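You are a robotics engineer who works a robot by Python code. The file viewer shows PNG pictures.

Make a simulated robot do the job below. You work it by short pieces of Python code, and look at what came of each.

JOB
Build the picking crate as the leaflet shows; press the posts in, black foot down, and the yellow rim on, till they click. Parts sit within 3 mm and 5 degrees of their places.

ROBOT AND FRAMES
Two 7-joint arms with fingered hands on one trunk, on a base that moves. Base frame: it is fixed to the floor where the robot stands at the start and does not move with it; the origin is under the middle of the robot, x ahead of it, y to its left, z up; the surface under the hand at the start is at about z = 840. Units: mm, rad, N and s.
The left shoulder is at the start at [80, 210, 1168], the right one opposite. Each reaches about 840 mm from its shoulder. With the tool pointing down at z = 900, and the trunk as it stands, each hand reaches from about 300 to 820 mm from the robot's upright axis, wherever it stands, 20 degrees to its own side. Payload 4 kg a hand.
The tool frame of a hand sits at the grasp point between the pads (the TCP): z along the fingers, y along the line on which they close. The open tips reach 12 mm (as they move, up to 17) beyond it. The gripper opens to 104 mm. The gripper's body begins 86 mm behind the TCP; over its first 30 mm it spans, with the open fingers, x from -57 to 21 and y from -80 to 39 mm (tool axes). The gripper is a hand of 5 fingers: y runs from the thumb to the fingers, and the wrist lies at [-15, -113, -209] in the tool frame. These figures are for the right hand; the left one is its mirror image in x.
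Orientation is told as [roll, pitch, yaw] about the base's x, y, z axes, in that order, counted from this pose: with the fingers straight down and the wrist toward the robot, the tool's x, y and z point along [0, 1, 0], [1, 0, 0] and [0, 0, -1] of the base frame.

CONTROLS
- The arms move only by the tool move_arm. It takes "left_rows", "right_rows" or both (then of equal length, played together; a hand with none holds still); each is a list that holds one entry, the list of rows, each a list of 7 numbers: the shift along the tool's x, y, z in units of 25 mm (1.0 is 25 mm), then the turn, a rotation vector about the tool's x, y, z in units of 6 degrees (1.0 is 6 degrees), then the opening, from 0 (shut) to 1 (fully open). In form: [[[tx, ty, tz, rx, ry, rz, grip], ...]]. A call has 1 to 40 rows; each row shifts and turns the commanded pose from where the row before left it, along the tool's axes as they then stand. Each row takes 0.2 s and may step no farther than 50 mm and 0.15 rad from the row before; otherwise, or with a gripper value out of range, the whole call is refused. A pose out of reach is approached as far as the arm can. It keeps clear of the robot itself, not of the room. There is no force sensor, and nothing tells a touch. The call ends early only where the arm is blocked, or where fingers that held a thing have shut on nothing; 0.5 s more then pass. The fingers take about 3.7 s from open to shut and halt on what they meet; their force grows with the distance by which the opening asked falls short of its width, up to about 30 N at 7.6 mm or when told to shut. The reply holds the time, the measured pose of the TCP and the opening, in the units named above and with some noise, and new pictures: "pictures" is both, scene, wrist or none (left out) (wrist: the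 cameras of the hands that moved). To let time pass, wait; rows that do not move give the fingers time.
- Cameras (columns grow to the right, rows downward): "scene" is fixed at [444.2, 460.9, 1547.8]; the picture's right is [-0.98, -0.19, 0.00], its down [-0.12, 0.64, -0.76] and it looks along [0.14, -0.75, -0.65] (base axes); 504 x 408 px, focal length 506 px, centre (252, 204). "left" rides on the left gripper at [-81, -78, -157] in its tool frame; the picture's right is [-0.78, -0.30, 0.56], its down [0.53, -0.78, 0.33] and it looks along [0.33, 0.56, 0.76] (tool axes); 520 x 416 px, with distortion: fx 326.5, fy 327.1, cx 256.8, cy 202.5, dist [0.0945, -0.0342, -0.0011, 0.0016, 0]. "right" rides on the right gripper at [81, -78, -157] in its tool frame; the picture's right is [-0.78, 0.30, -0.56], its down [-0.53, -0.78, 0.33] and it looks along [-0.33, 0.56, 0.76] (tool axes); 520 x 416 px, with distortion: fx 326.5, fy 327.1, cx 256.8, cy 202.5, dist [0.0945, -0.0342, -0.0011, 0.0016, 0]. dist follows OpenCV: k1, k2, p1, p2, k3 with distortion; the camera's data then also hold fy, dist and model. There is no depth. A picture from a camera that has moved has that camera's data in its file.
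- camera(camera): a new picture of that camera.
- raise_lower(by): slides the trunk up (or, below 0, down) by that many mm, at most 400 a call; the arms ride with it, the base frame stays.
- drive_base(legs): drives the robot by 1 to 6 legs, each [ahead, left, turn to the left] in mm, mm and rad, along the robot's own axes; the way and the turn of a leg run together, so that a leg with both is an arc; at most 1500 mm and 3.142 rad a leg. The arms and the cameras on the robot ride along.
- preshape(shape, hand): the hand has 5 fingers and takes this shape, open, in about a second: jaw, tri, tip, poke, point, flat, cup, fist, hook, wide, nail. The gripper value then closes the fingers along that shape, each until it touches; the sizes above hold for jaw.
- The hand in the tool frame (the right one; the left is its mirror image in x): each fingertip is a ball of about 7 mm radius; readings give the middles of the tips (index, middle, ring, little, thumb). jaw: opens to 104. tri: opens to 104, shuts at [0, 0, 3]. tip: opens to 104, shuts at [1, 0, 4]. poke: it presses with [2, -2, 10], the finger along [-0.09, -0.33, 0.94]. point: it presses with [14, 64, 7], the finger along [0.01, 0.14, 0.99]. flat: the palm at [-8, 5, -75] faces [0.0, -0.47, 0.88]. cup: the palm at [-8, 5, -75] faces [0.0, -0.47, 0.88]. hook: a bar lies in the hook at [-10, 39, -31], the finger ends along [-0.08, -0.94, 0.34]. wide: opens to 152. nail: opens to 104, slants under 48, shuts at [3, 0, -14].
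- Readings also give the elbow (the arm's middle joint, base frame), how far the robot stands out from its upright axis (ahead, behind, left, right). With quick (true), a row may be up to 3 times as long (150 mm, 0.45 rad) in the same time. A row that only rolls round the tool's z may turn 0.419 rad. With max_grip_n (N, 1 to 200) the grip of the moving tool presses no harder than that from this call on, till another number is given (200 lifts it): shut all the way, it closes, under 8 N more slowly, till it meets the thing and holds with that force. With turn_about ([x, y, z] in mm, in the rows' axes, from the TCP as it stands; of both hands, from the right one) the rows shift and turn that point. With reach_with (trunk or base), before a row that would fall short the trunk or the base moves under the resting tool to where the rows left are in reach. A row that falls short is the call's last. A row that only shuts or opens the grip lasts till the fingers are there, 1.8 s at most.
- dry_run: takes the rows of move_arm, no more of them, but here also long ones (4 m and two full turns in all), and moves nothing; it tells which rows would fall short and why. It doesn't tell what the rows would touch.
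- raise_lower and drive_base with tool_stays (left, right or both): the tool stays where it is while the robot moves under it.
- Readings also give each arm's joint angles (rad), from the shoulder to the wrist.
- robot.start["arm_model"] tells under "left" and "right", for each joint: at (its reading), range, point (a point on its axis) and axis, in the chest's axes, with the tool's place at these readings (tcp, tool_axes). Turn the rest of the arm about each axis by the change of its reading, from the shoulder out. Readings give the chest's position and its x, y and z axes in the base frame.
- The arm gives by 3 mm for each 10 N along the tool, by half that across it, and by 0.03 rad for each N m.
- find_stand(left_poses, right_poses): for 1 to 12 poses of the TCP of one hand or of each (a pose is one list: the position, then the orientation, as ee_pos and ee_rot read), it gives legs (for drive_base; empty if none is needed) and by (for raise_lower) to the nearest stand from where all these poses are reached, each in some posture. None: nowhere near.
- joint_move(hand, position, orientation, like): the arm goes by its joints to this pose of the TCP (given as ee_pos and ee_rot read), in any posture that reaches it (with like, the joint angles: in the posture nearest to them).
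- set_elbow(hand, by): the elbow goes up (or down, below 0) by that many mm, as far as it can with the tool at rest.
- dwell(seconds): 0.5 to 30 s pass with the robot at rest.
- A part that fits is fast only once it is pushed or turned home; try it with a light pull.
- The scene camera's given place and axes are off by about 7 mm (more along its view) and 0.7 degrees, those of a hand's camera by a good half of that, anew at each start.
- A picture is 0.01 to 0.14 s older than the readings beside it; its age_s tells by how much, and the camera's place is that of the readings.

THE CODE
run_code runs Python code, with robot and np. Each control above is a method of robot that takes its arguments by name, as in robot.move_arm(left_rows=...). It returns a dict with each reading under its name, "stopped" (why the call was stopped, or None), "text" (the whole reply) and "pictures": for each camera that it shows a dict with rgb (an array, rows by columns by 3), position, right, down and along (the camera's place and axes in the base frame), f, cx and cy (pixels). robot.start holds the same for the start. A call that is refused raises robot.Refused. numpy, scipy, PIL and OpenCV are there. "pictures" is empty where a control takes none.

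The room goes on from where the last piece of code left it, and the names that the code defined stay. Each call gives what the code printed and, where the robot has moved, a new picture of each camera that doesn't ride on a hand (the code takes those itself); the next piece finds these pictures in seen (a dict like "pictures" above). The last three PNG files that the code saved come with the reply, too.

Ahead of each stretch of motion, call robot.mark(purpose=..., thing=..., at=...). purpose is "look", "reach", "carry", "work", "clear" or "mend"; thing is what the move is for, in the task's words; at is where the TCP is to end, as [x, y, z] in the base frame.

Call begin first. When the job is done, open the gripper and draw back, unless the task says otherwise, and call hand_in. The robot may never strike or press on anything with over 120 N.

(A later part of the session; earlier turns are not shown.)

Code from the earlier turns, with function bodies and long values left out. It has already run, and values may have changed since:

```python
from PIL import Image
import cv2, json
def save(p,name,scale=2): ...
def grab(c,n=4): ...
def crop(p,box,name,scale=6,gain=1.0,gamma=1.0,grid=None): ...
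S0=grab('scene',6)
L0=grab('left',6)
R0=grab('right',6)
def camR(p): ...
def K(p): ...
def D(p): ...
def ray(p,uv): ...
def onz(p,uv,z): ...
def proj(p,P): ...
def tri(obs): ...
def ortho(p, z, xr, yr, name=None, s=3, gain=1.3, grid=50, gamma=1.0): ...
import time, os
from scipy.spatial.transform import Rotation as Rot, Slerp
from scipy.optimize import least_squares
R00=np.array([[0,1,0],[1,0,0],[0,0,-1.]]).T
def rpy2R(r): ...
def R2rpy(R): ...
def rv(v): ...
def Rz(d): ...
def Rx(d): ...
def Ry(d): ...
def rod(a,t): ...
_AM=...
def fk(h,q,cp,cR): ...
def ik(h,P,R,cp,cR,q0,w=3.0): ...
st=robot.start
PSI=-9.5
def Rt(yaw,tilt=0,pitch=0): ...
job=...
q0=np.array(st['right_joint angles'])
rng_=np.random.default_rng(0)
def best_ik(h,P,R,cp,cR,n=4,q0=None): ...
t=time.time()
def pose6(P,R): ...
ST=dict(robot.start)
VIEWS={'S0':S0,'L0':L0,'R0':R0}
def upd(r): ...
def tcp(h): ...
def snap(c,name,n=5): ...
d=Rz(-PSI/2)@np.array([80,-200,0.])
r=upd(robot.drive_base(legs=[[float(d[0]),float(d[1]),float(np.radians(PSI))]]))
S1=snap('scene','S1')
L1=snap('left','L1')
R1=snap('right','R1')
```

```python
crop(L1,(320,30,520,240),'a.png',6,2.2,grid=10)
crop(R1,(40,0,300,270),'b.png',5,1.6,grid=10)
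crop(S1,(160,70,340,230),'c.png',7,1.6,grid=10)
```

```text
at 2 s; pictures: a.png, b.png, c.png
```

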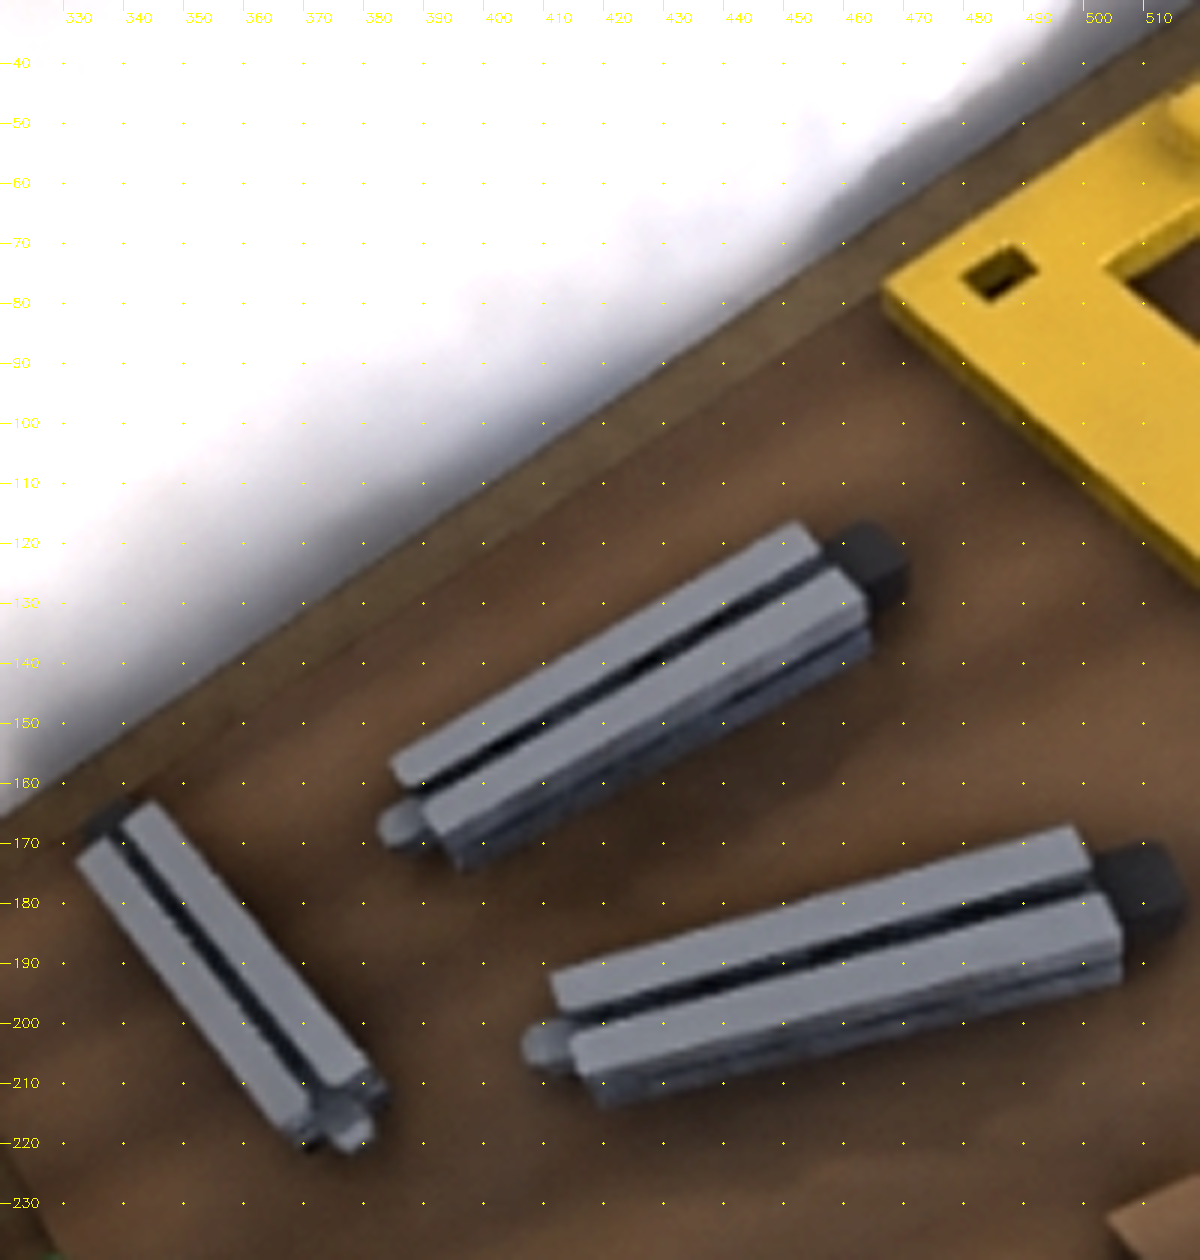

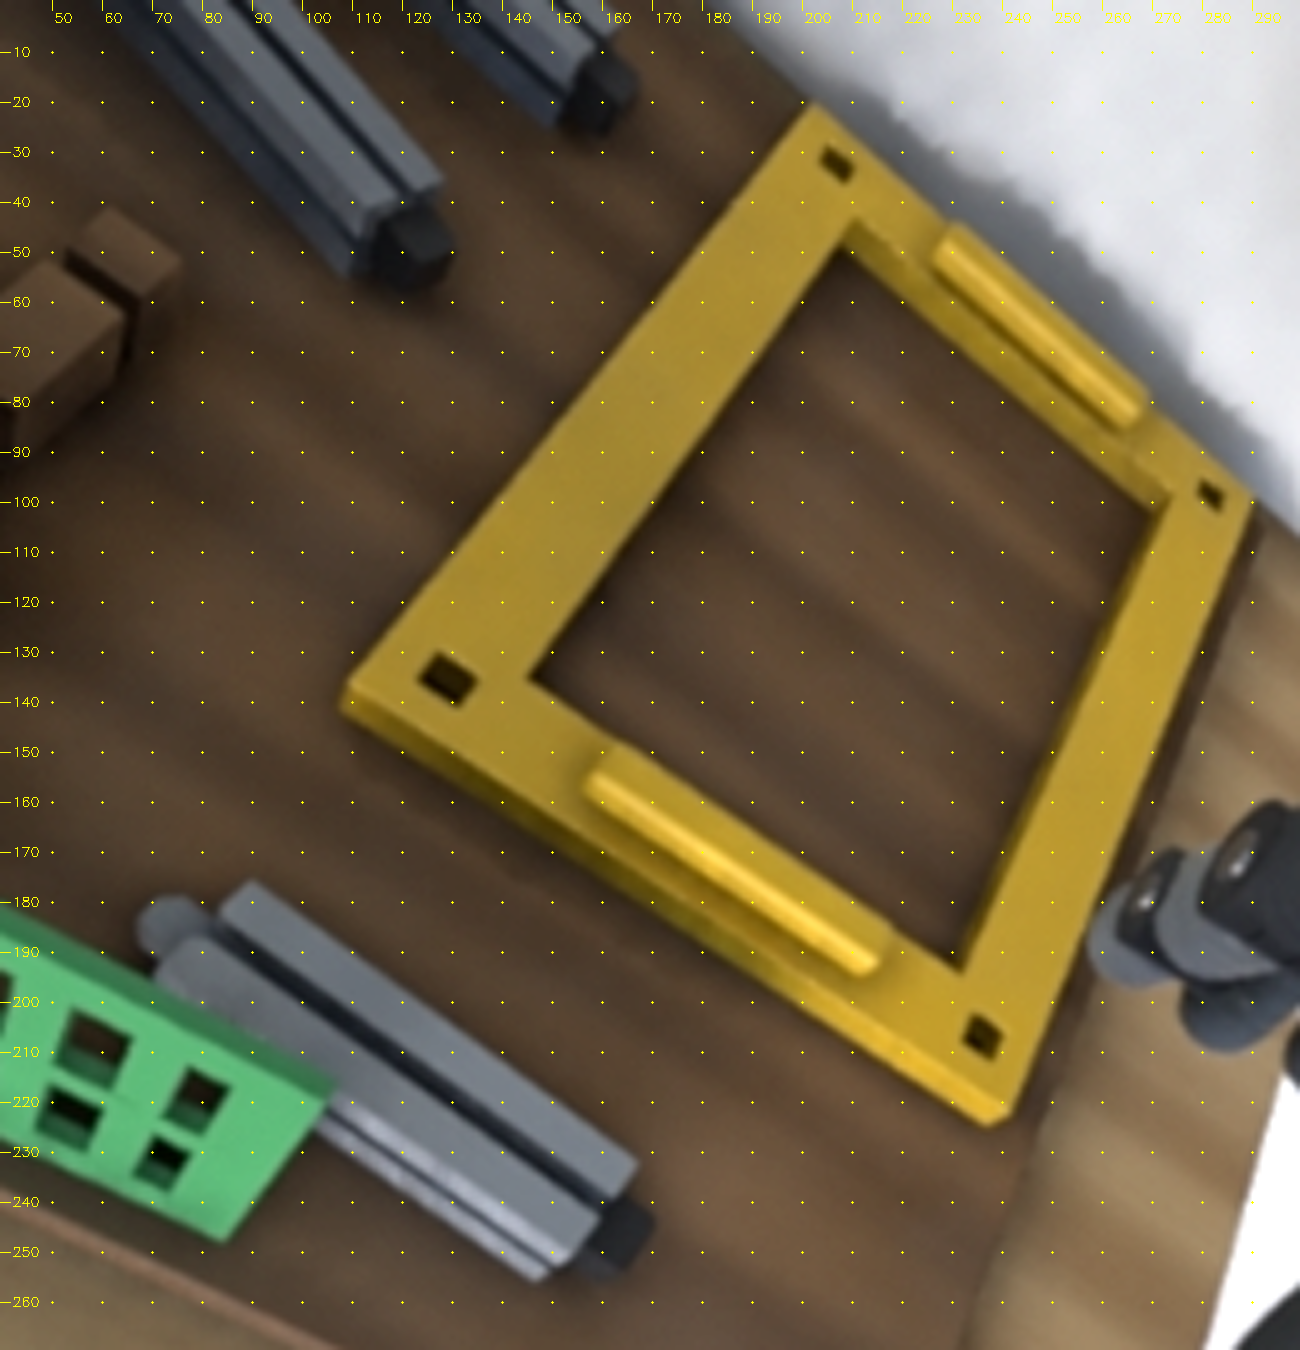

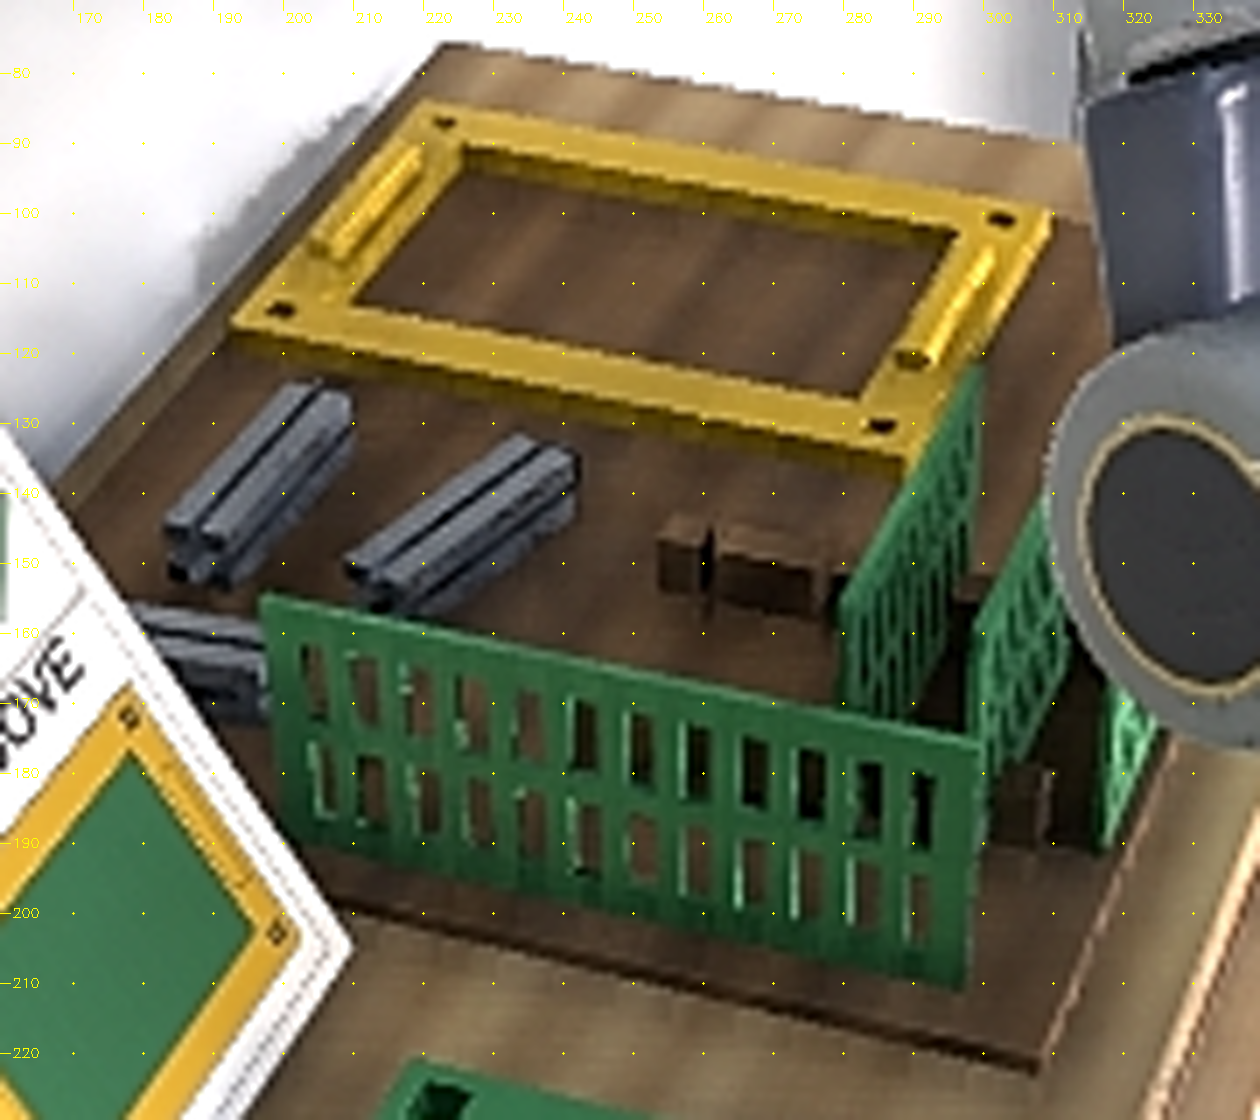

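```python
for a,b in [(L0,R0),(L1,R1)]:
    print((b['position']-a['position'])@camR(a), np.round(Rot.from_matrix(camR(a).T@camR(b)).as_rotvec()*1000,1))
for v in [L0,L1,R0,R1]:
    h=v['cam'];P=np.array(v['st'][h+'_ee_pos']);R=rpy2R(v['st'][h+'_ee_rot']); print(h,(v['position']-P)@R,np.round(Rot.from_matrix(R.T@camR(v)).as_rotvec()*1000,1))
PAR={};PRI={}
def par(n,v,s=None):
    PAR[n]=float(v)
    if s: PRI[n]=(float(v),s)
    elif n in PRI: del PRI[n]
for c,sp,sr in [('scene',(7,7,14),0.012),('left',(4,4,8),0.007),('right',(4,4,8),0.007)]:
    for i in range(3): par(f'{c}.t{i}',0,sp[i]); par(f'{c}.r{i}',0,sr*1000)
    par(f'{c}.f',0,2)   # per mille
def addview(n,sp=0.3,sr=1.0):
    if VIEWS[n]['cam']!='scene':
        for i in range(3): par(f'{n}.t{i}',0,sp); par(f'{n}.r{i}',0,sr)
def cal(n,Q=None):
    Q=Q or PAR; v=VIEWS[n]; c=v['cam']
    if '_R' not in v: v['_R']=camR(v)
    R=v['_R']
    t=np.array([Q[f'{c}.t{i}']+Q.get(f'{n}.t{i}',0) for i in range(3)]); r=np.array([Q[f'{c}.r{i}']+Q.get(f'{n}.r{i}',0) for i in range(3)])/1000
    a=np.linalg.norm(r); R2=R@(rod(r/a,a) if a>1e-12 else np.eye(3)); k=1+Q[f'{c}.f']/1000
    return dict(rgb=v['rgb'],position=v['position']+R@t,right=R2[:,0],down=R2[:,1],along=R2[:,2],R=R2,f=v['f']*k,fy=v.get('fy',v['f'])*k,cx=v['cx'],cy=v['cy'],dist=D(v),cam=c)
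def pj(p,P):
    c=(np.atleast_2d(P)-p['position'])@p['R']; z=np.maximum(c[:,2],1e-3); x=c[:,0]/z;y=c[:,1]/z
    k1,k2,p1,p2,k3=p['dist']; r2=np.minimum(x*x+y*y,2.0); f=1+k1*r2+k2*r2*r2
    return np.stack([(x*f+2*p1*x*y+p2*(r2+2*x*x))*p['f']+p['cx'],(y*f+p1*(r2+2*y*y)+2*p2*x*y)*p['fy']+p['cy']],1)
def solve(fun,names,fs=1.0,verbose=True,loss='soft_l1'):
    pn=[n for n in names if n in PRI]
    def f(x):
        Q=dict(PAR);Q.update(zip(names,x)); r=fun(Q)
        r=np.sign(r)*fs*np.sqrt(np.log1p((r/fs)**2)) if loss=='cauchy' else np.sign(r)*fs*np.sqrt(2*(np.sqrt(1+(r/fs)**2)-1))
        return np.r_[r,[(Q[n]-PRI[n][0])/PRI[n][1] for n in pn]]
    def jac(x):
        f0=f(x);J=np.empty((len(f0),len(x)))
        for i in range(len(x)):
            y=x.copy();y[i]+=1e-3;J[:,i]=(f(y)-f0)/1e-3
        return J
    s=least_squares(f,[PAR[n] for n in names],jac=jac,max_nfev=40,method='lm',xtol=1e-6,ftol=1e-6)
    PAR.update(zip(names,s.x)); sd=np.sqrt(np.diag(np.linalg.pinv(s.jac.T@s.jac)))
    if verbose: print(' '.join(f'{n}={PAR[n]:.1f}±{d:.1f}' for n,d in zip(names,sd) if n.split('.')[0] not in VIEWS))
    return s
for n in VIEWS: addview(n)
for n,v in dict(bx=592,by=-96,byaw=-9.5,bz=858,su=150,sv=232,bb=15,rx=680,ry=-665,ryaw=80,rz=858,rb=17,zb=848,W=26,L=88,
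   P1x=815,P1y=-410,P1a=176,P2x=750,P2y=-550,P2a=80,P3x=665,P3y=-530,P3a=62,P4x=455,P4y=-660,P4a=80,Ax=610,Ay=-325,Aa=-9.5,Bx=450,By=-480,Ba=80,LL=220,LH=86).items(): par(n,v)
def bpt(Q,su,sv,e=0,dz=0): return np.array([Q['bx'],Q['by'],Q['bz']+dz])+Rz(Q['byaw'])@[su*(Q['su']/2+e),sv*(Q['sv']/2+e),0]
def rpt(Q,su,sv,e=0): return np.array([Q['rx'],Q['ry'],Q['rz']])+Rz(Q['ryaw'])@[su*(Q['su']/2+e),sv*(Q['sv']/2+e),0]
def ppt(Q,k,end,side,up=1): return np.array([Q[k+'x'],Q[k+'y'],Q['zb']+up*Q['W']])+Rz(Q[k+'a'])@[end*Q['L'],side*Q['W']/2,0]
def wpt(Q,k,end,up): return np.array([Q[k+'x'],Q[k+'y'],Q['zb']+up*Q['LH']])+Rz(Q[k+'a'])@[end*Q['LL']/2,0,0]
OBS=[(lambda Q:bpt(Q,1,1),{'S0':(167.4,319.3),'L0':(321.4,249.7),'L1':(195.3,409.3)}),
(lambda Q:bpt(Q,-1,1),{'S0':(253.6,346.6),'L0':(354.6,362.3)}),
(lambda Q:bpt(Q,1,-1),{'S0':(222.4,227.2),'L0':(502.2,184.3),'R0':(115.1,47.7),'L1':(317.3,351.8)}),
(lambda Q:bpt(Q,-1,-1),{'S0':(296.4,245.8),'R0':(3.6,110.8)}),
(lambda Q:bpt(Q,-1,-1,Q['bb']),{'S0':(305.7,242.9),'R0':(5.3,130.7)}),
(lambda Q:bpt(Q,1,-1,Q['bb']),{'S0':(218.3,220.6),'R0':(133.3,52.3),'L0':(509.5,168.3),'L1':(323,336)}),
(lambda Q:bpt(Q,1,1,Q['bb']),{'S0':(155.2,324),'L0':(310.8,244.2)}),
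(lambda Q:bpt(Q,-1,1,Q['bb']),{'S0':(259.3,357.6),'L0':(347.3,377.7)}),
(lambda Q:rpt(Q,1,1),{'S0':(285.3,130.2),'R1':(129,135.4)}),
(lambda Q:rpt(Q,-1,1),{'S0':(302.4,100.7),'R1':(236,206.8)}),
(lambda Q:rpt(Q,1,-1),{'S0':(199.6,113.6),'R1':(206.8,32.2),'L1':(486.2,75)}),
(lambda Q:rpt(Q,-1,-1),{'S0':(222.9,87),'R1':(281.7,98.4)}),
(lambda Q:rpt(Q,1,-1,Q['rb']),{'S0':(191.8,115.5),'R1':(202.3,20),'L1':(466.3,77)}),
(lambda Q:ppt(Q,'P2',1,-1),{'S0':(182.8,144),'L1':(384.4,156.4),'R0':(297.8,96.3)}),
(lambda Q:ppt(Q,'P2',0,-1),{'S0':(201,124),'L1':(452.5,116),'R0':(333,136.5)}),
(lambda Q:ppt(Q,'P2',0,1),{'L1':(463.8,130),'R0':(325,146)}),
(lambda Q:ppt(Q,'P3',1,-1),{'S0':(208.6,149.8),'L1':(411,191.5),'R0':(283.3,116.6)}),
(lambda Q:ppt(Q,'P3',0,-1),{'S0':(233.5,131.3),'L1':(498.2,167),'R1':(128.2,35.8)}),
(lambda Q:ppt(Q,'P3',0,1),{'L1':(506,185.7)}),
(lambda Q:ppt(Q,'P3',1,1),{'L1':(416.3,208.4)}),
(lambda Q:ppt(Q,'P1',0,-1),{'L1':(332,172.7)}),
(lambda Q:ppt(Q,'P1',0,1),{'L1':(345,162.6)}),
(lambda Q:ppt(Q,'P1',1,1),{'L1':(381,207.4),'R0':(266.5,97)}),
(lambda Q:ppt(Q,'P1',1,-1),{'L1':(366.8,217.4)}),
(lambda Q:ppt(Q,'P4',1,-1),{'R1':(90,175.3)}),
(lambda Q:ppt(Q,'P4',0,-1),{'R1':(167.3,232),'S0':(327.5,114.5)}),
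(lambda Q:ppt(Q,'P4',0,1),{'R1':(153.5,250)}),
(lambda Q:wpt(Q,'A',1,1),{'S0':(196.7,155),'R0':(247.5,37),'L1':(329,240)}),
(lambda Q:wpt(Q,'A',-1,1),{'S0':(299.3,176),'R0':(142.8,133.3)}),
(lambda Q:wpt(Q,'A',-1,0),{'S0':(297.5,210.3),'R0':(118.5,173.6)}),
(lambda Q:wpt(Q,'B',1,1),{'S0':(319,157),'R0':(192,201)}),
(lambda Q:wpt(Q,'B',-1,1),{'R1':(106,218)}),
]
def fobs(Q):
    C={n:cal(n,Q) for n in ['S0','L0','R0','L1','R1']}; r=[]
    for f,o in OBS:
        P=f(Q)
        for n,uv in o.items(): r+=list((pj(C[n],P)[0]-uv)/0.4)
    return np.array(r)
s=solve(fobs,list(PAR),2.0); print(np.round(fobs(PAR)*0.4,1))
```

```text
[268.9  65.9 -68.6] [   -0.1   723.3 -1157.7]
[268.3  65.1 -65.4] [    1.9   723.4 -1158.3]
left [ -80.3  -78.2 -155.7] [ -675.4  -670.3 -2506.8]
left [ -81.6  -78.7 -157.2] [ -674.1  -671.5 -2504.1]
right [  81.9  -77.6 -157.4] [-676.5  671.2 2505.7]
right [  80.5  -77.5 -157.3] [-671.8  671.8 2507. ]
scene.t0=-1.4±4.1 scene.r0=-15.1±2.1 scene.t1=5.3±3.8 scene.r1=-9.9±2.4 scene.t2=-0.5±4.5 scene.r2=9.7±2.4 scene.f=0.1±1.9 left.t0=0.8±3.1 left.r0=-6.4±3.5 left.t1=0.4±2.9 left.r1=4.5±3.5 left.t2=2.4±4.3 left.r2=1.2±2.2 left.f=0.1±1.9 right.t0=2.5±2.8 right.r0=0.2±2.7 right.t1=0.1±2.7 right.r1=1.8±2.7 right.t2=-5.3±4.2 right.r2=-2.2±2.6 right.f=0.1±1.9 bx=590.5±3.7 by=-96.1±3.1 byaw=-9.5±0.2 bz=858.3±4.4 su=150.3±0.6 sv=230.1±0.8 bb=14.6±0.2 rx=672.8±3.9 ry=-672.4±3.2 ryaw=80.3±0.2 rz=861.7±4.5 rb=15.0±0.3 zb=849.3±4.4 W=24.1±0.3 L=91.5±0.4 P1x=833.0±4.2 P1y=-407.0±3.3 P1a=176.1±0.4 P2x=764.9±4.1 P2y=-549.7±3.3 P2a=77.3±0.4 P3x=680.5±3.8 P3y=-528.7±3.1 P3a=63.6±0.3 P4x=465.1±3.4 P4y=-646.6±2.9 P4a=73.2±0.4 Ax=614.8±3.6 Ay=-322.2±3.0 Aa=-8.9±0.2 Bx=460.2±3.3 By=-479.3±2.8 Ba=81.4±0.2 LL=216.4±0.7 LH=90.4±0.7
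[-0.   0.1  0.1  0.   0.3  0.6  0.   0.1  0.1 -0.1 -0.2  0.1 -0.2  0.1  0.3 -0.1  0.4 -0.4 -0.2  0.2  0.3 -0.2  0.2 -0.3 -0.7 -0.   0.   0.1 -0.
  0.2  0.6  0.3 -0.9 -0.1 -0.1 -0.1 -0.4 -0.1 -0.  -0.2  0.2 -0.1 -0.1 -0.1  0.   0.1  0.1 -0.  -0.1  0.1  0.2  0.2  0.1  0.1 -0.3  0.2 -0.2 -0.1
  0.1  0.1  0.2  0.2  0.  -0.2  0.  -0.4 -0.1 -0.1  0.2 -0.1  0.1 -0.   0.1  0.2  0.3  0.9 -0.5 -0.3  0.1 -0.2  2.9 -2.4 -0.2 -0.5 -0.1  0.1 -0.1
  0.2 -0.   0.2 -0.2  0.1  0.1  0.   0.3 -0.1 -0.3  0.   0.1  0.2  0.1  0.1  0.4 -0.7 -0.7  0.1 -0.5 -0.1 -0.1 -0.2 -0.2  0.  -0.4 -0.3  0.2  0.3
  0.4 -0.2 -0.1  0.6 -0.9 -0.1  0.2 -0.2  0.1 -0.  -0.1  0.4  0.  -0.1  0.1  0.3  0.1 -0.   0.   0. ]
at 2 s; pictures: none, as the robot has not moved
```

```python
from scipy.ndimage import map_coordinates, gaussian_filter
def boxE(lo,hi):
    E=[]
    for ax in range(3):
        o=[i for i in range(3) if i!=ax]
        for a in (lo,hi):
            for b in (lo,hi):
                p=np.zeros(3);p[o[0]]=a[o[0]];p[o[1]]=b[o[1]];q=p.copy();p[ax]=lo[ax];q[ax]=hi[ax];E.append((p,q))
    return E
def rectE(cx,cy,hx,hy,z):
    c=[(cx-hx,cy-hy,z),(cx+hx,cy-hy,z),(cx+hx,cy+hy,z),(cx-hx,cy+hy,z)]
    return [(c[i],c[(i+1)%4]) for i in range(4)]
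def frameB(hx,hy,b,z0,z1): return [((hx-b,-hy-b,z0),(hx+b,hy+b,z1)),((-hx-b,-hy-b,z0),(-hx+b,hy+b,z1)),((-hx,hy-b,z0),(hx,hy+b,z1)),((-hx,-hy-b,z0),(hx,-hy+b,z1))]
def m_base(Q):
    hx,hy,b=Q['su']/2,Q['sv']/2,Q['bb']
    E=boxE((-hx-b,-hy-b,-Q['bh']),(hx+b,hy+b,0))+rectE(0,0,hx-Q['bi'],hy-Q['bi'],0)
    for a in(-1,1):
        for c in(-1,1): E+=rectE(a*hx,c*hy,Q['hs']/2,Q['hs']/2,0)
    return E,frameB(hx,hy,min(b,Q['bi']),-Q['bh'],0)+[((-hx,-hy,-Q['bh']),(hx,hy,-Q['bh']+4))]
def m_rim(Q):
    hx,hy,b=Q['su']/2,Q['sv']/2,Q['rb']
    E=boxE((-hx-b,-hy-b,-Q['rh']),(hx+b,hy+b,0))+rectE(0,0,hx-b,hy-b,0)+rectE(0,0,hx-b,hy-b,-Q['rh'])
    for a in(-1,1):
        for c in(-1,1): E+=rectE(a*hx,c*hy,Q['rs']/2,Q['rs']/2,0)
    return E,frameB(hx,hy,b,-Q['rh'],0)+[((-41,c*hy-7,0),(41,c*hy+7,9)) for c in(-1,1)]
def m_post(Q):
    w,g,L=Q['W']/2,Q['g']/2,Q['L'];E=[];B=[]
    for a in(-1,1):
        for c in(-1,1):
            for x,y in[(w,w),(g,w),(w,g)]: E.append(((a*x,c*y,0),(a*x,c*y,L)))
            for z in(0,L): E+=[((a*g,c*w,z),(a*w,c*w,z)),((a*w,c*g,z),(a*w,c*w,z))]
    f=Q['fs']/2;t=Q['ts']/2
    E+=[e for e in boxE((-f,-f,-Q['fl']),(f,f,0))]+[e for e in boxE((-t,-t,L),(t,t,L+Q['tl'])) if not(e[0][2]==L and e[1][2]==L)]
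    return E,[((-w,-w,0),(w,w,L)),((-f,-f,-Q['fl']),(f,f,1)),((-t,-t,L-1),(t,t,L+Q['tl']))]
def m_wall(key):
    def m(Q):
        b=((-Q[key]/2,-Q['wt']/2,0),(Q[key]/2,Q['wt']/2,Q['LH'])); return boxE(*b),[b]
    return m
m_long=m_wall('LL');m_short=m_wall('SL')
for n,v,s in [('bh',18,3),('bi',15,2),('hs',15,3),('rh',12,3),('rs',11,3),('g',5.5,2),('fs',14,2),('fl',12,3),('ts',9,2),('tl',8,3),('wt',4.5,2),('SL',136,5)]: par(n,v,s)
for n,v in dict(Cx=497,Cy=-424,Ca=81,Dx=539,Dy=-432,Da=81).items(): par(n,v)
def lying(k): return lambda Q:(Rz(Q[k+'a'])@Ry(90),np.array([Q[k+'x'],Q[k+'y'],Q['zb']+Q['W']/2]))
def standing(k): return lambda Q:(Rz(Q[k+'a']),np.array([Q[k+'x'],Q[k+'y'],Q['zb']]))
SC={'base':(m_base,lambda Q:(Rz(Q['byaw']),np.array([Q['bx'],Q['by'],Q['bz']]))),'rim':(m_rim,lambda Q:(Rz(Q['ryaw']),np.array([Q['rx'],Q['ry'],Q['zb']+Q['rh']])))}
for k in['P1','P2','P3','P4']: SC[k]=(m_post,lying(k))
for k in 'AB': SC[k]=(m_long,standing(k))
for k in 'CD': SC[k]=(m_short,standing(k))
for n in VIEWS: VIEWS[n]['sc']=dict(SC)
def polymask(shape,polys,s=1.0):
    m=np.zeros(shape[:2],np.uint8)
    for pl in polys: cv2.fillPoly(m,[np.round(np.array(pl)/s).astype(np.int32)],1)
    return m
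HM={'left':polymask((416,520),[[(0,510),(290,325),(410,340),(560,390),(625,440),(615,490),(520,550),(390,580),(520,660),(700,835),(785,930),(780,1015),(690,1005),(440,905),(290,830),(190,1040),(0,1040)]],2.5),
 'right':polymask((416,520),[[(1300,590),(940,350),(840,355),(700,400),(635,460),(650,500),(750,560),(830,550),(870,590),(740,620),(640,790),(475,930),(480,1005),(640,980),(920,835),(1030,1040),(1300,1040)]],2.5)}
for n in['L0','L1','R0','R1']: VIEWS[n]['mask']=HM[VIEWS[n]['cam']]
LEAF=[(0,185),(126,78),(212,205),(96,381),(0,345)]
VIEWS['S0']['mask']=polymask((408,504),[LEAF,[(168,135),(200,90),(260,50),(504,0),(504,300),(360,230),(336,112),(326,112),(326,85),(285,97),(272,110),(287,175),(272,172),(250,122),(212,133),(198,150),(197,175),(172,175)]])
VIEWS['S1']['mask']=polymask((408,504),[LEAF,[(180,0),(180,72),(310,72),(307,150),(320,178),(504,230),(504,0)]])
def visible(o,P,geo,eps=0.25):
    vis=np.ones(len(P),bool)
    for (R,t,B) in geo:
        ol=(o-t)@R; d=(P-t)@R-ol; d=np.where(np.abs(d)<1e-9,1e-9,d)
        for lo,hi in B:
            t0=(np.array(lo)+eps-ol)/d;t1=(np.array(hi)-eps-ol)/d
            tn=np.minimum(t0,t1).max(1);tf=np.maximum(t0,t1).min(1)
            vis&=~((tn<tf)&(tn<1)&(tf>0))
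    return vis
def samples(n,objs=None,step=2.0,Q=None):
    Q=Q or PAR;p=cal(n,Q);sc=VIEWS[n]['sc'];geo=[];EE={}
    for k,(m,pf) in sc.items():
        E,B=m(Q);R,t=pf(Q);geo.append((R,t,B));EE[k]=np.array(E,float)@R.T+t
    out={};H,Wd=p['rgb'].shape[:2]
    for k,E in EE.items():
        if objs and k not in objs: continue
        ln=np.linalg.norm(pj(p,E[:,0])-pj(p,E[:,1]),axis=1);ei=[];ss=[]
        for i,l in enumerate(np.minimum(ln,600)):
            if l<4: continue
            c=max(1,int((l-3)/step)); s=(np.arange(c)+.5)/c*(l-3)/l+1.5/l; ei+=[i]*c;ss+=list(s)
        if not ei: continue
        ei=np.array(ei);ss=np.array(ss);dv=E[ei,1]-E[ei,0];P=E[ei,0]+ss[:,None]*dv
        uv=pj(p,P);tg=pj(p,P+dv*1e-3)-uv;tg/=np.linalg.norm(tg,axis=1,keepdims=True)+1e-12
        cz=(P-p['position'])@p['R']
        ok=visible(p['position'],P,geo)&(uv[:,0]>3)&(uv[:,0]<Wd-4)&(uv[:,1]>3)&(uv[:,1]<H-4)&(cz[:,2]>20)&(np.hypot(cz[:,0],cz[:,1])<1.2*cz[:,2])
        mk=VIEWS[n].get('mask')
        if mk is not None: ok&=mk[np.clip(uv[:,1].round().astype(int),0,H-1),np.clip(uv[:,0].round().astype(int),0,Wd-1)]==0
        if ok.any(): out[k]=dict(ei=ei[ok],s=ss[ok],uv=uv[ok],nr=np.stack([-tg[ok,1],tg[ok,0]],1))
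    return out
def match(n,objs,rng=3.0,thr=3.0,step=2.0,sep=2.2):
    v=VIEWS[n]
    if '_im' not in v: v['_im']=gaussian_filter(v['rgb'].astype(np.float32),(0.6,0.6,0))
    im=v['_im'];S=samples(n,objs,step);out=[]
    for k,s in S.items():
        ts=np.arange(-rng-1,rng+1.01,0.25);X=s['uv'][:,None,:]+ts[None,:,None]*s['nr'][:,None,:]
        pr=cv2.remap(im,X[...,0].astype(np.float32),X[...,1].astype(np.float32),cv2.INTER_CUBIC,borderMode=cv2.BORDER_REPLICATE)
        dI=pr[:,4:]-pr[:,:-4];dY=dI@np.array([.3,.59,.11],np.float32);G=np.sqrt(dY**2+0.25*((dI-dY[...,None])**2).mean(2));tt=ts[2:-2]
        dd=s['uv'][:,None]-s['uv'][None];dn=np.abs((dd*s['nr'][:,None]).sum(2));dist=np.linalg.norm(dd,axis=2)
        near=((dist<sep+1)&(dn<sep)&(s['ei'][:,None]!=s['ei'][None])&(np.abs(s['nr']@s['nr'].T)>0.9)).any(1)
        keep=[];off=[];wg=[]
        for i in range(len(G)):
            if near[i]: continue
            g=G[i];pk=np.where((g[1:-1]>=g[:-2])&(g[1:-1]>g[2:])&(g[1:-1]>thr))[0]+1
            if not len(pk): continue
            j=pk[np.argmax(np.sqrt(g[pk])*np.exp(-(tt[pk]/(0.6*rng))**2))]
            o=tt[j]+0.25*0.5*(g[j-1]-g[j+1])/(g[j-1]-2*g[j]+g[j+1]-1e-9);keep.append(i);off.append(o);wg.append(min(1,g[j]/10))
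        if keep:
            keep=np.array(keep);ei=s['ei'][keep];cnt=np.bincount(ei)[ei]
            out.append(dict(n=n,k=k,ei=ei,s=s['s'][keep],nr=s['nr'][keep],tg=s['uv'][keep]+np.array(off)[:,None]*s['nr'][keep],w=np.array(wg)/np.sqrt(1+cnt/4.)))
    return out
def eres(M,Q,raw=False):
    C={};EE={};r=[]
    for m in M:
        n,k=m['n'],m['k']
        if n not in C: C[n]=cal(n,Q)
        md,pf=VIEWS[n]['sc'][k]
        if id(md) not in EE: EE[id(md)]=np.array(md(Q)[0],float)
        E=EE[id(md)];R,t=pf(Q);P=(E[m['ei'],0]*(1-m['s'][:,None])+E[m['ei'],1]*m['s'][:,None])@R.T+t
        e=((pj(C[n],P)-m['tg'])*m['nr']).sum(1)
        r.append(e if raw else np.sign(e)*0.5*np.sqrt(np.log1p((e/0.5)**2))*m['w']/0.3)
    return r if raw else np.concatenate(r)
def efit(vo,names,rngs=(3,2,1.5),extra=None,verbose=True,step=2.0,thr=3.0):
    for i,rg in enumerate(rngs):
        M=[m for n,objs in vo.items() for m in match(n,objs,rg,thr,step)]
        solve((lambda Q:np.r_[eres(M,Q),extra(Q)]) if extra else (lambda Q:eres(M,Q)),names,100.,verbose and i==len(rngs)-1)
    if verbose: print(' | '.join(f"{m['n']}:{m['k']} n={len(e)} {np.median(np.abs(e)):.2f}" for m,e in zip(M,eres(M,PAR,True))))
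    return M
def show(n,name,box=None,scale=2.5,gain=1.6,objs=None,gamma=0.85,pts=None,ret=False,step=None):
    v=VIEWS[n];H,Wd=v['rgb'].shape[:2];x0,y0,x1,y1=box or (0,0,Wd,H);x0=max(0,int(x0));y0=max(0,int(y0));x1=min(Wd,int(x1));y1=min(H,int(y1))
    im=cv2.resize((np.clip(v['rgb'][y0:y1,x0:x1]/255.*gain,0,1)**gamma*255).astype(np.uint8),None,fx=scale,fy=scale,interpolation=cv2.INTER_CUBIC)
    if objs!=[]:
        for k,s in samples(n,objs,step or max(0.8,5/scale)).items():
            for u in s['uv']: cv2.circle(im,tuple((((u-(x0,y0)+.5)*scale-.5)*8).round().astype(int)),6,(255,40,40) if k[0]=='P' else (255,0,255),-1,cv2.LINE_AA,3)
    if pts is not None:
        for u in pj(cal(n),np.array(pts,float)): cv2.drawMarker(im,tuple(((u-(x0,y0)+.5)*scale).round().astype(int)),(0,255,255),cv2.MARKER_CROSS,10,1)
    if name: Image.fromarray(im).save(name)
    if ret: return im
for n in VIEWS: addview(n,0.9,1.2)
def vp(ns): return [f'{n}.{a}{i}' for n in ns for a in 'tr' for i in range(3) if f'{n}.{a}{i}' in PAR]
CAMP=[k for k in PAR if k.split('.')[0] in('scene','left','right')]
show('R0','a.png');show('S1','b.png',(140,60,360,380),4);show('L1','c.png')
```

```text
at 2 s; pictures: a.png, b.png, c.png
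```

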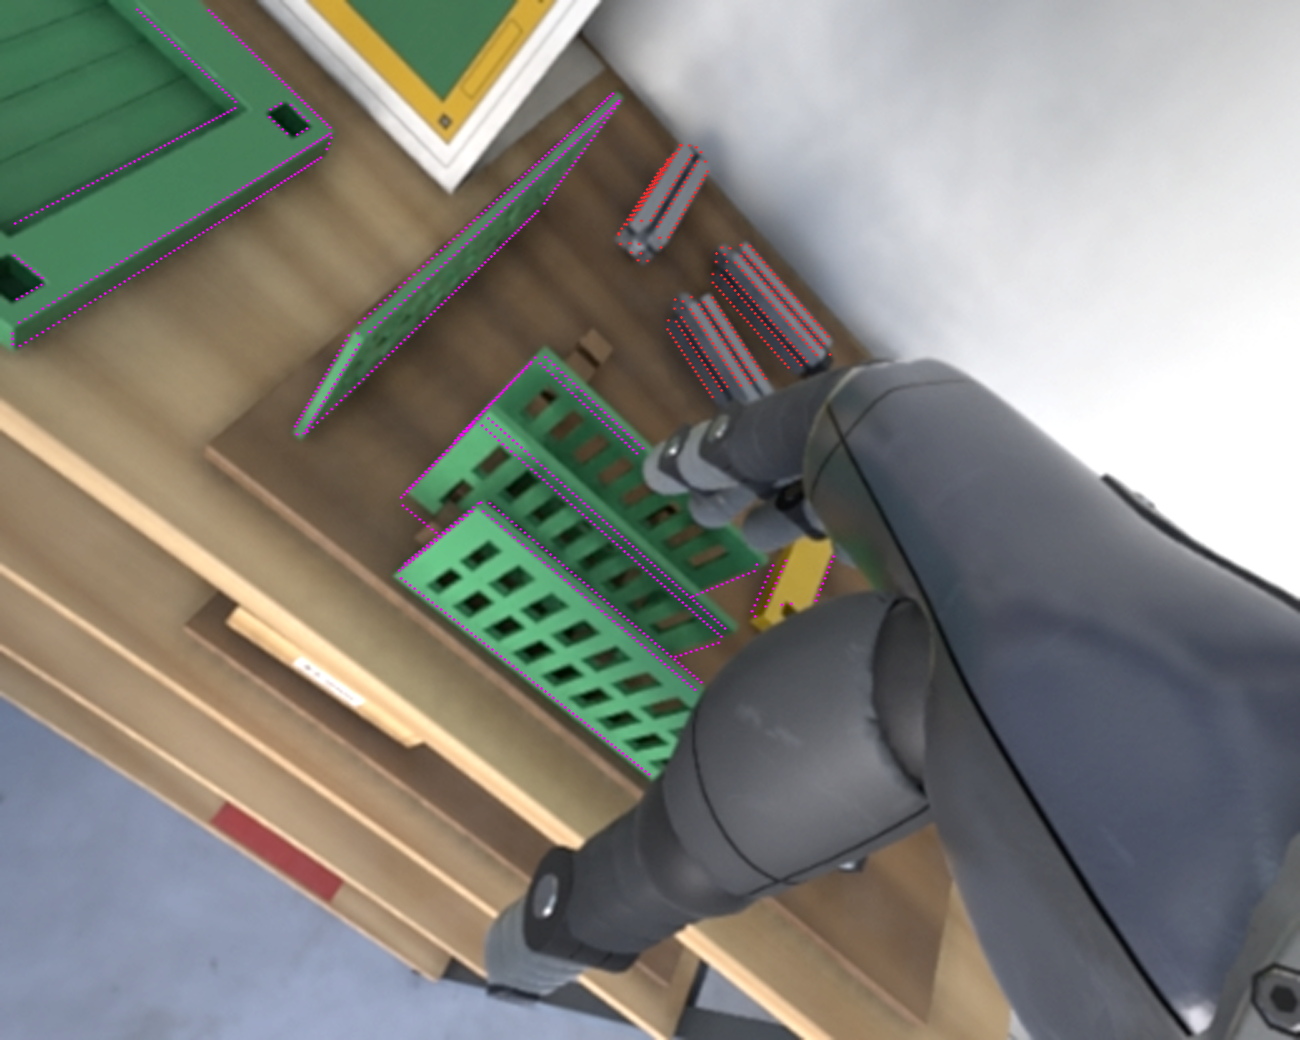

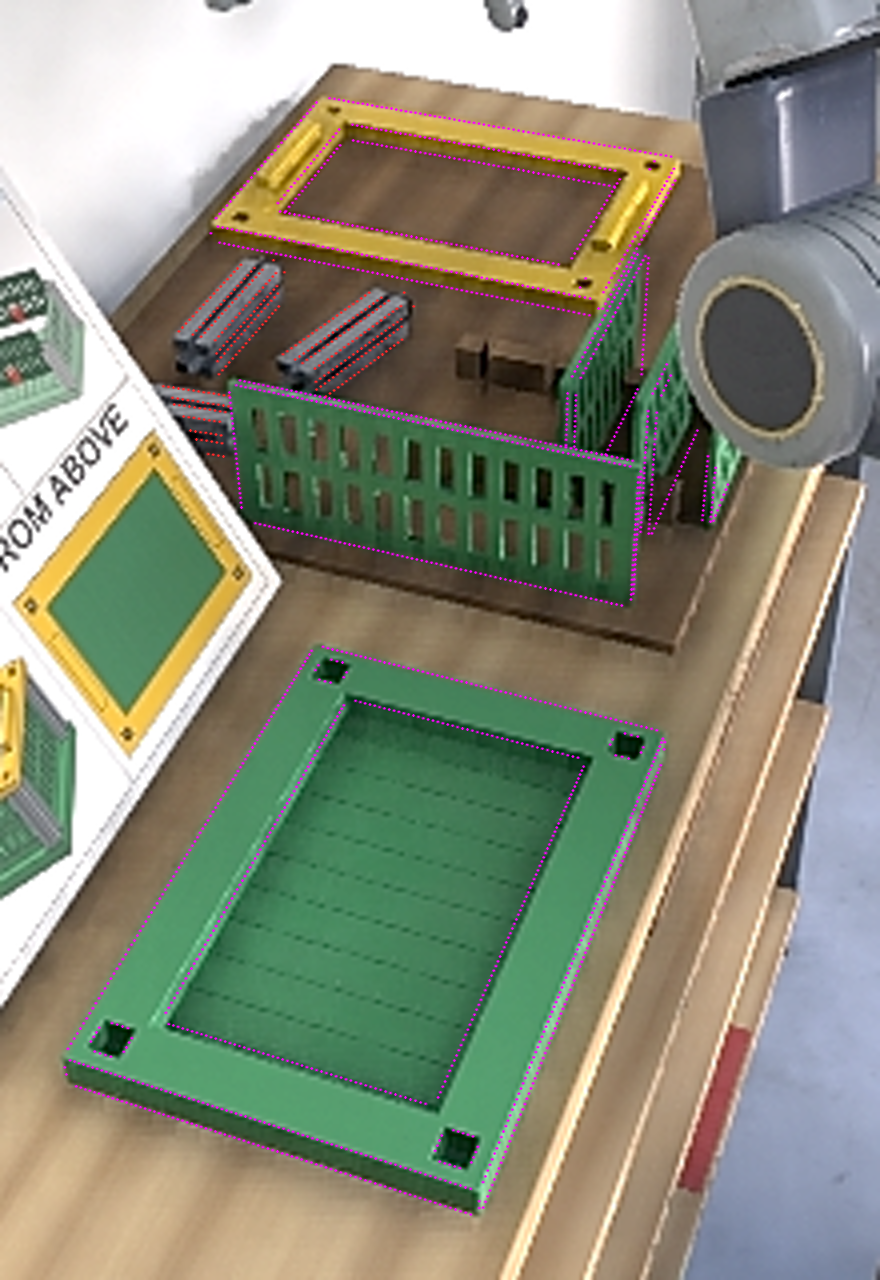

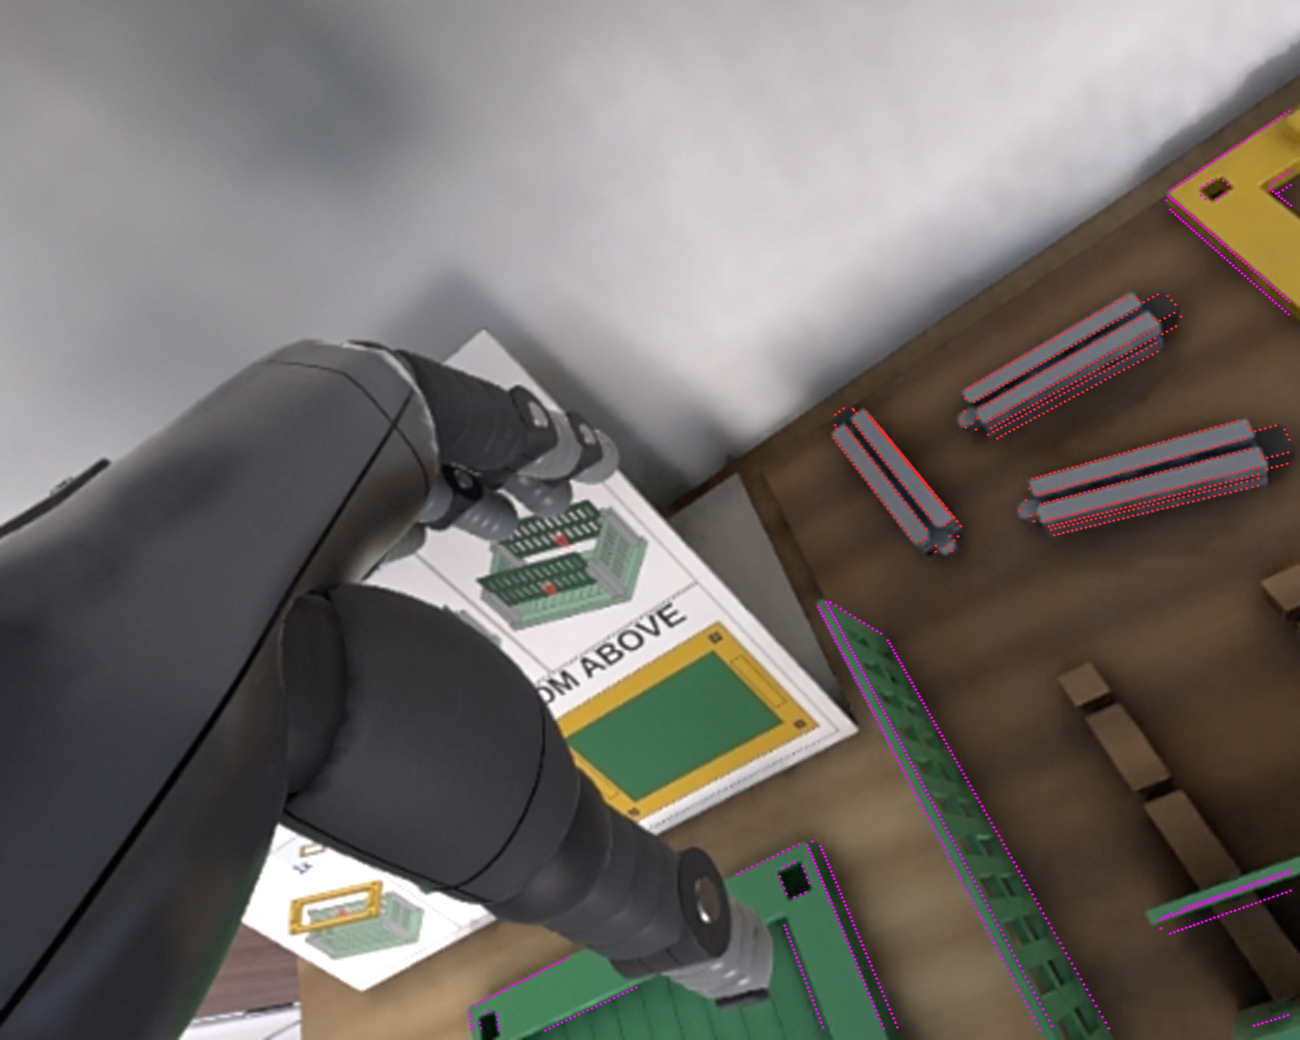

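```python
def racked(k): return lambda Q:(Rz(Q[k+'a'])@Rx(Q[k+'l']),np.array([Q[k+'x'],Q[k+'y'],Q['zb']+Q['rackz']]))
par('rackz',3,4);par('Cl',0,2);par('Dl',0,2)
for k in 'CD':
    SC[k]=(m_short,racked(k))
    for n in VIEWS: VIEWS[n]['sc'][k]=SC[k]
def spt(Q,k,e,up): R,t=SC[k][1](Q); return R@[e*Q['SL']/2,0,up*Q['LH']]+t
OB2=[(lambda Q:spt(Q,'C',1,1),{'S0':(299,158),'R0':(196,162.5)}),(lambda Q:spt(Q,'C',-1,1),{'S0':(316.7,125),'R0':(293.5,251)}),(lambda Q:spt(Q,'C',1,0),{'R0':(163.5,195.5)}),
(lambda Q:spt(Q,'D',1,1),{'S0':(280,155.3),'R0':(217,138.5),'L1':(459.5,367)}),(lambda Q:spt(Q,'D',-1,1),{'S0':(298.8,122),'R0':(305.5,224.5)})]
def fo(OB):
    def f(Q): return np.concatenate([(pj(cal(n,Q),g(Q))[0]-uv)/0.4 for g,o in OB for n,uv in o.items()])
    return f
solve(fo(OB2),['Cx','Cy','Ca','Cl','Dx','Dy','Da','Dl','rackz','SL'])
PAR['bi']=13;par('bi',13,2)
OBJP=[k for k in PAR if '.' not in k and k!='rz']
t=time.time()
tab=lambda Q:np.array([(Q['bz']-Q['bh']-840)/4,(Q['su']-150)/0.3,(Q['sv']-230)/0.3])
M=efit({'S1':None,'L0':None,'L1':None,'R0':None,'R1':None},OBJP+CAMP+vp(['L0','L1','R0','R1']),(2.5,1.5),extra=tab); print(time.time()-t)
print({k:round(PAR[k],1) for k in vp(['L0','L1','R0','R1'])})
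show('L1','a.png',(370,100,520,230),8,2.2);show('R1','b.png',(40,110,260,270),6)
```

```text
Cx=502.1±0.7 Cy=-426.0±0.4 Ca=80.4±0.3 Cl=0.6±0.4 Dx=542.0±3.1 Dy=-432.1±0.7 Da=80.0±0.3 Dl=0.0±2.0 rackz=0.4±0.6 SL=136.8±0.5
bx=589.3±2.9 by=-95.7±2.9 byaw=-9.6±0.2 bz=860.2±2.8 su=150.1±0.2 sv=230.1±0.3 bb=14.7±0.1 rx=670.3±3.1 ry=-667.6±3.1 ryaw=80.3±0.2 rb=13.5±0.1 zb=851.5±2.8 W=24.0±0.1 L=90.5±0.2 P1x=829.5±3.0 P1y=-405.5±3.3 P1a=175.7±0.3 P2x=762.5±3.0 P2y=-546.8±3.2 P2a=77.6±0.2 P3x=678.0±3.0 P3y=-526.1±3.0 P3a=63.8±0.2 P4x=464.0±3.0 P4y=-642.2±2.8 P4a=73.5±0.2 Ax=613.1±2.9 Ay=-321.0±2.9 Aa=-8.9±0.2 Bx=458.8±2.9 By=-475.9±2.8 Ba=81.7±0.2 LL=216.3±0.7 LH=89.5±0.4 bh=17.4±0.5 bi=12.2±0.1 hs=14.5±0.1 rh=11.7±0.2 rs=8.4±0.3 g=4.6±0.1 fs=13.8±0.3 fl=11.2±0.3 ts=9.0±0.2 tl=9.4±0.2 wt=4.2±0.1 SL=136.4±0.5 Cx=501.9±2.9 Cy=-423.3±2.8 Ca=80.3±0.3 Dx=541.5±2.9 Dy=-429.9±2.8 Da=80.5±0.2 rackz=-0.1±0.4 Cl=0.2±0.2 Dl=0.2±0.3 scene.t0=-3.1±3.5 scene.r0=-18.7±1.3 scene.t1=1.1±2.9 scene.r1=-6.8±2.4 scene.t2=-4.4±3.6 scene.r2=8.5±2.3 scene.f=3.2±1.8 left.t0=3.1±2.8 left.r0=-6.5±2.6 left.t1=1.4±2.7 left.r1=0.0±2.1 left.t2=2.2±3.2 left.r2=3.5±2.4 left.f=0.7±1.8 right.t0=-1.3±2.5 right.r0=4.2±2.0 right.t1=0.8±2.6 right.r1=3.1±1.8 right.t2=-5.1±3.2 right.r2=1.3±2.5 right.f=3.6±1.7
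S1:base n=419 0.13 | S1:rim n=270 0.20 | S1:P1 n=16 0.19 | S1:P2 n=34 0.11 | S1:P3 n=40 0.12 | S1:A n=39 0.21 | S1:B n=3 0.17 | S1:C n=15 0.13 | S1:D n=21 0.41 | L0:base n=446 0.13 | L1:base n=172 0.13 | L1:rim n=146 0.14 | L1:P1 n=95 0.13 | L1:P2 n=187 0.08 | L1:P3 n=238 0.08 | L1:A n=259 0.17 | L1:C n=10 0.12 | L1:D n=30 0.07 | R0:base n=272 0.16 | R0:rim n=27 0.15 | R0:P1 n=57 0.18 | R0:P2 n=99 0.16 | R0:P3 n=81 0.14 | R0:P4 n=1 0.49 | R0:A n=237 0.15 | R0:B n=169 0.22 | R0:C n=138 0.13 | R0:D n=57 0.11 | R1:rim n=517 0.36 | R1:P2 n=52 0.14 | R1:P3 n=188 0.12 | R1:P4 n=234 0.12 | R1:B n=182 0.16 | R1:D n=81 0.15
18.26739811897278
{'L0.t0': np.float64(-0.2), 'L0.t1': np.float64(-0.5), 'L0.t2': np.float64(-1.5), 'L0.r0': np.float64(-0.2), 'L0.r1': np.float64(0.4), 'L0.r2': np.float64(-1.2), 'L1.t0': np.float64(0.3), 'L1.t1': np.float64(0.6), 'L1.t2': np.float64(1.5), 'L1.r0': np.float64(-0.0), 'L1.r1': np.float64(-0.4), 'L1.r2': np.float64(1.3), 'R0.t0': np.float64(1.0), 'R0.t1': np.float64(-0.4), 'R0.t2': np.float64(-0.7), 'R0.r0': np.float64(-0.3), 'R0.r1': np.float64(1.0), 'R0.r2': np.float64(-0.3), 'R1.t0': np.float64(-1.0), 'R1.t1': np.float64(0.4), 'R1.t2': np.float64(0.6), 'R1.r0': np.float64(0.4), 'R1.r1': np.float64(-0.9), 'R1.r2': np.float64(0.4)}
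at 2 s; pictures: a.png, b.png
```

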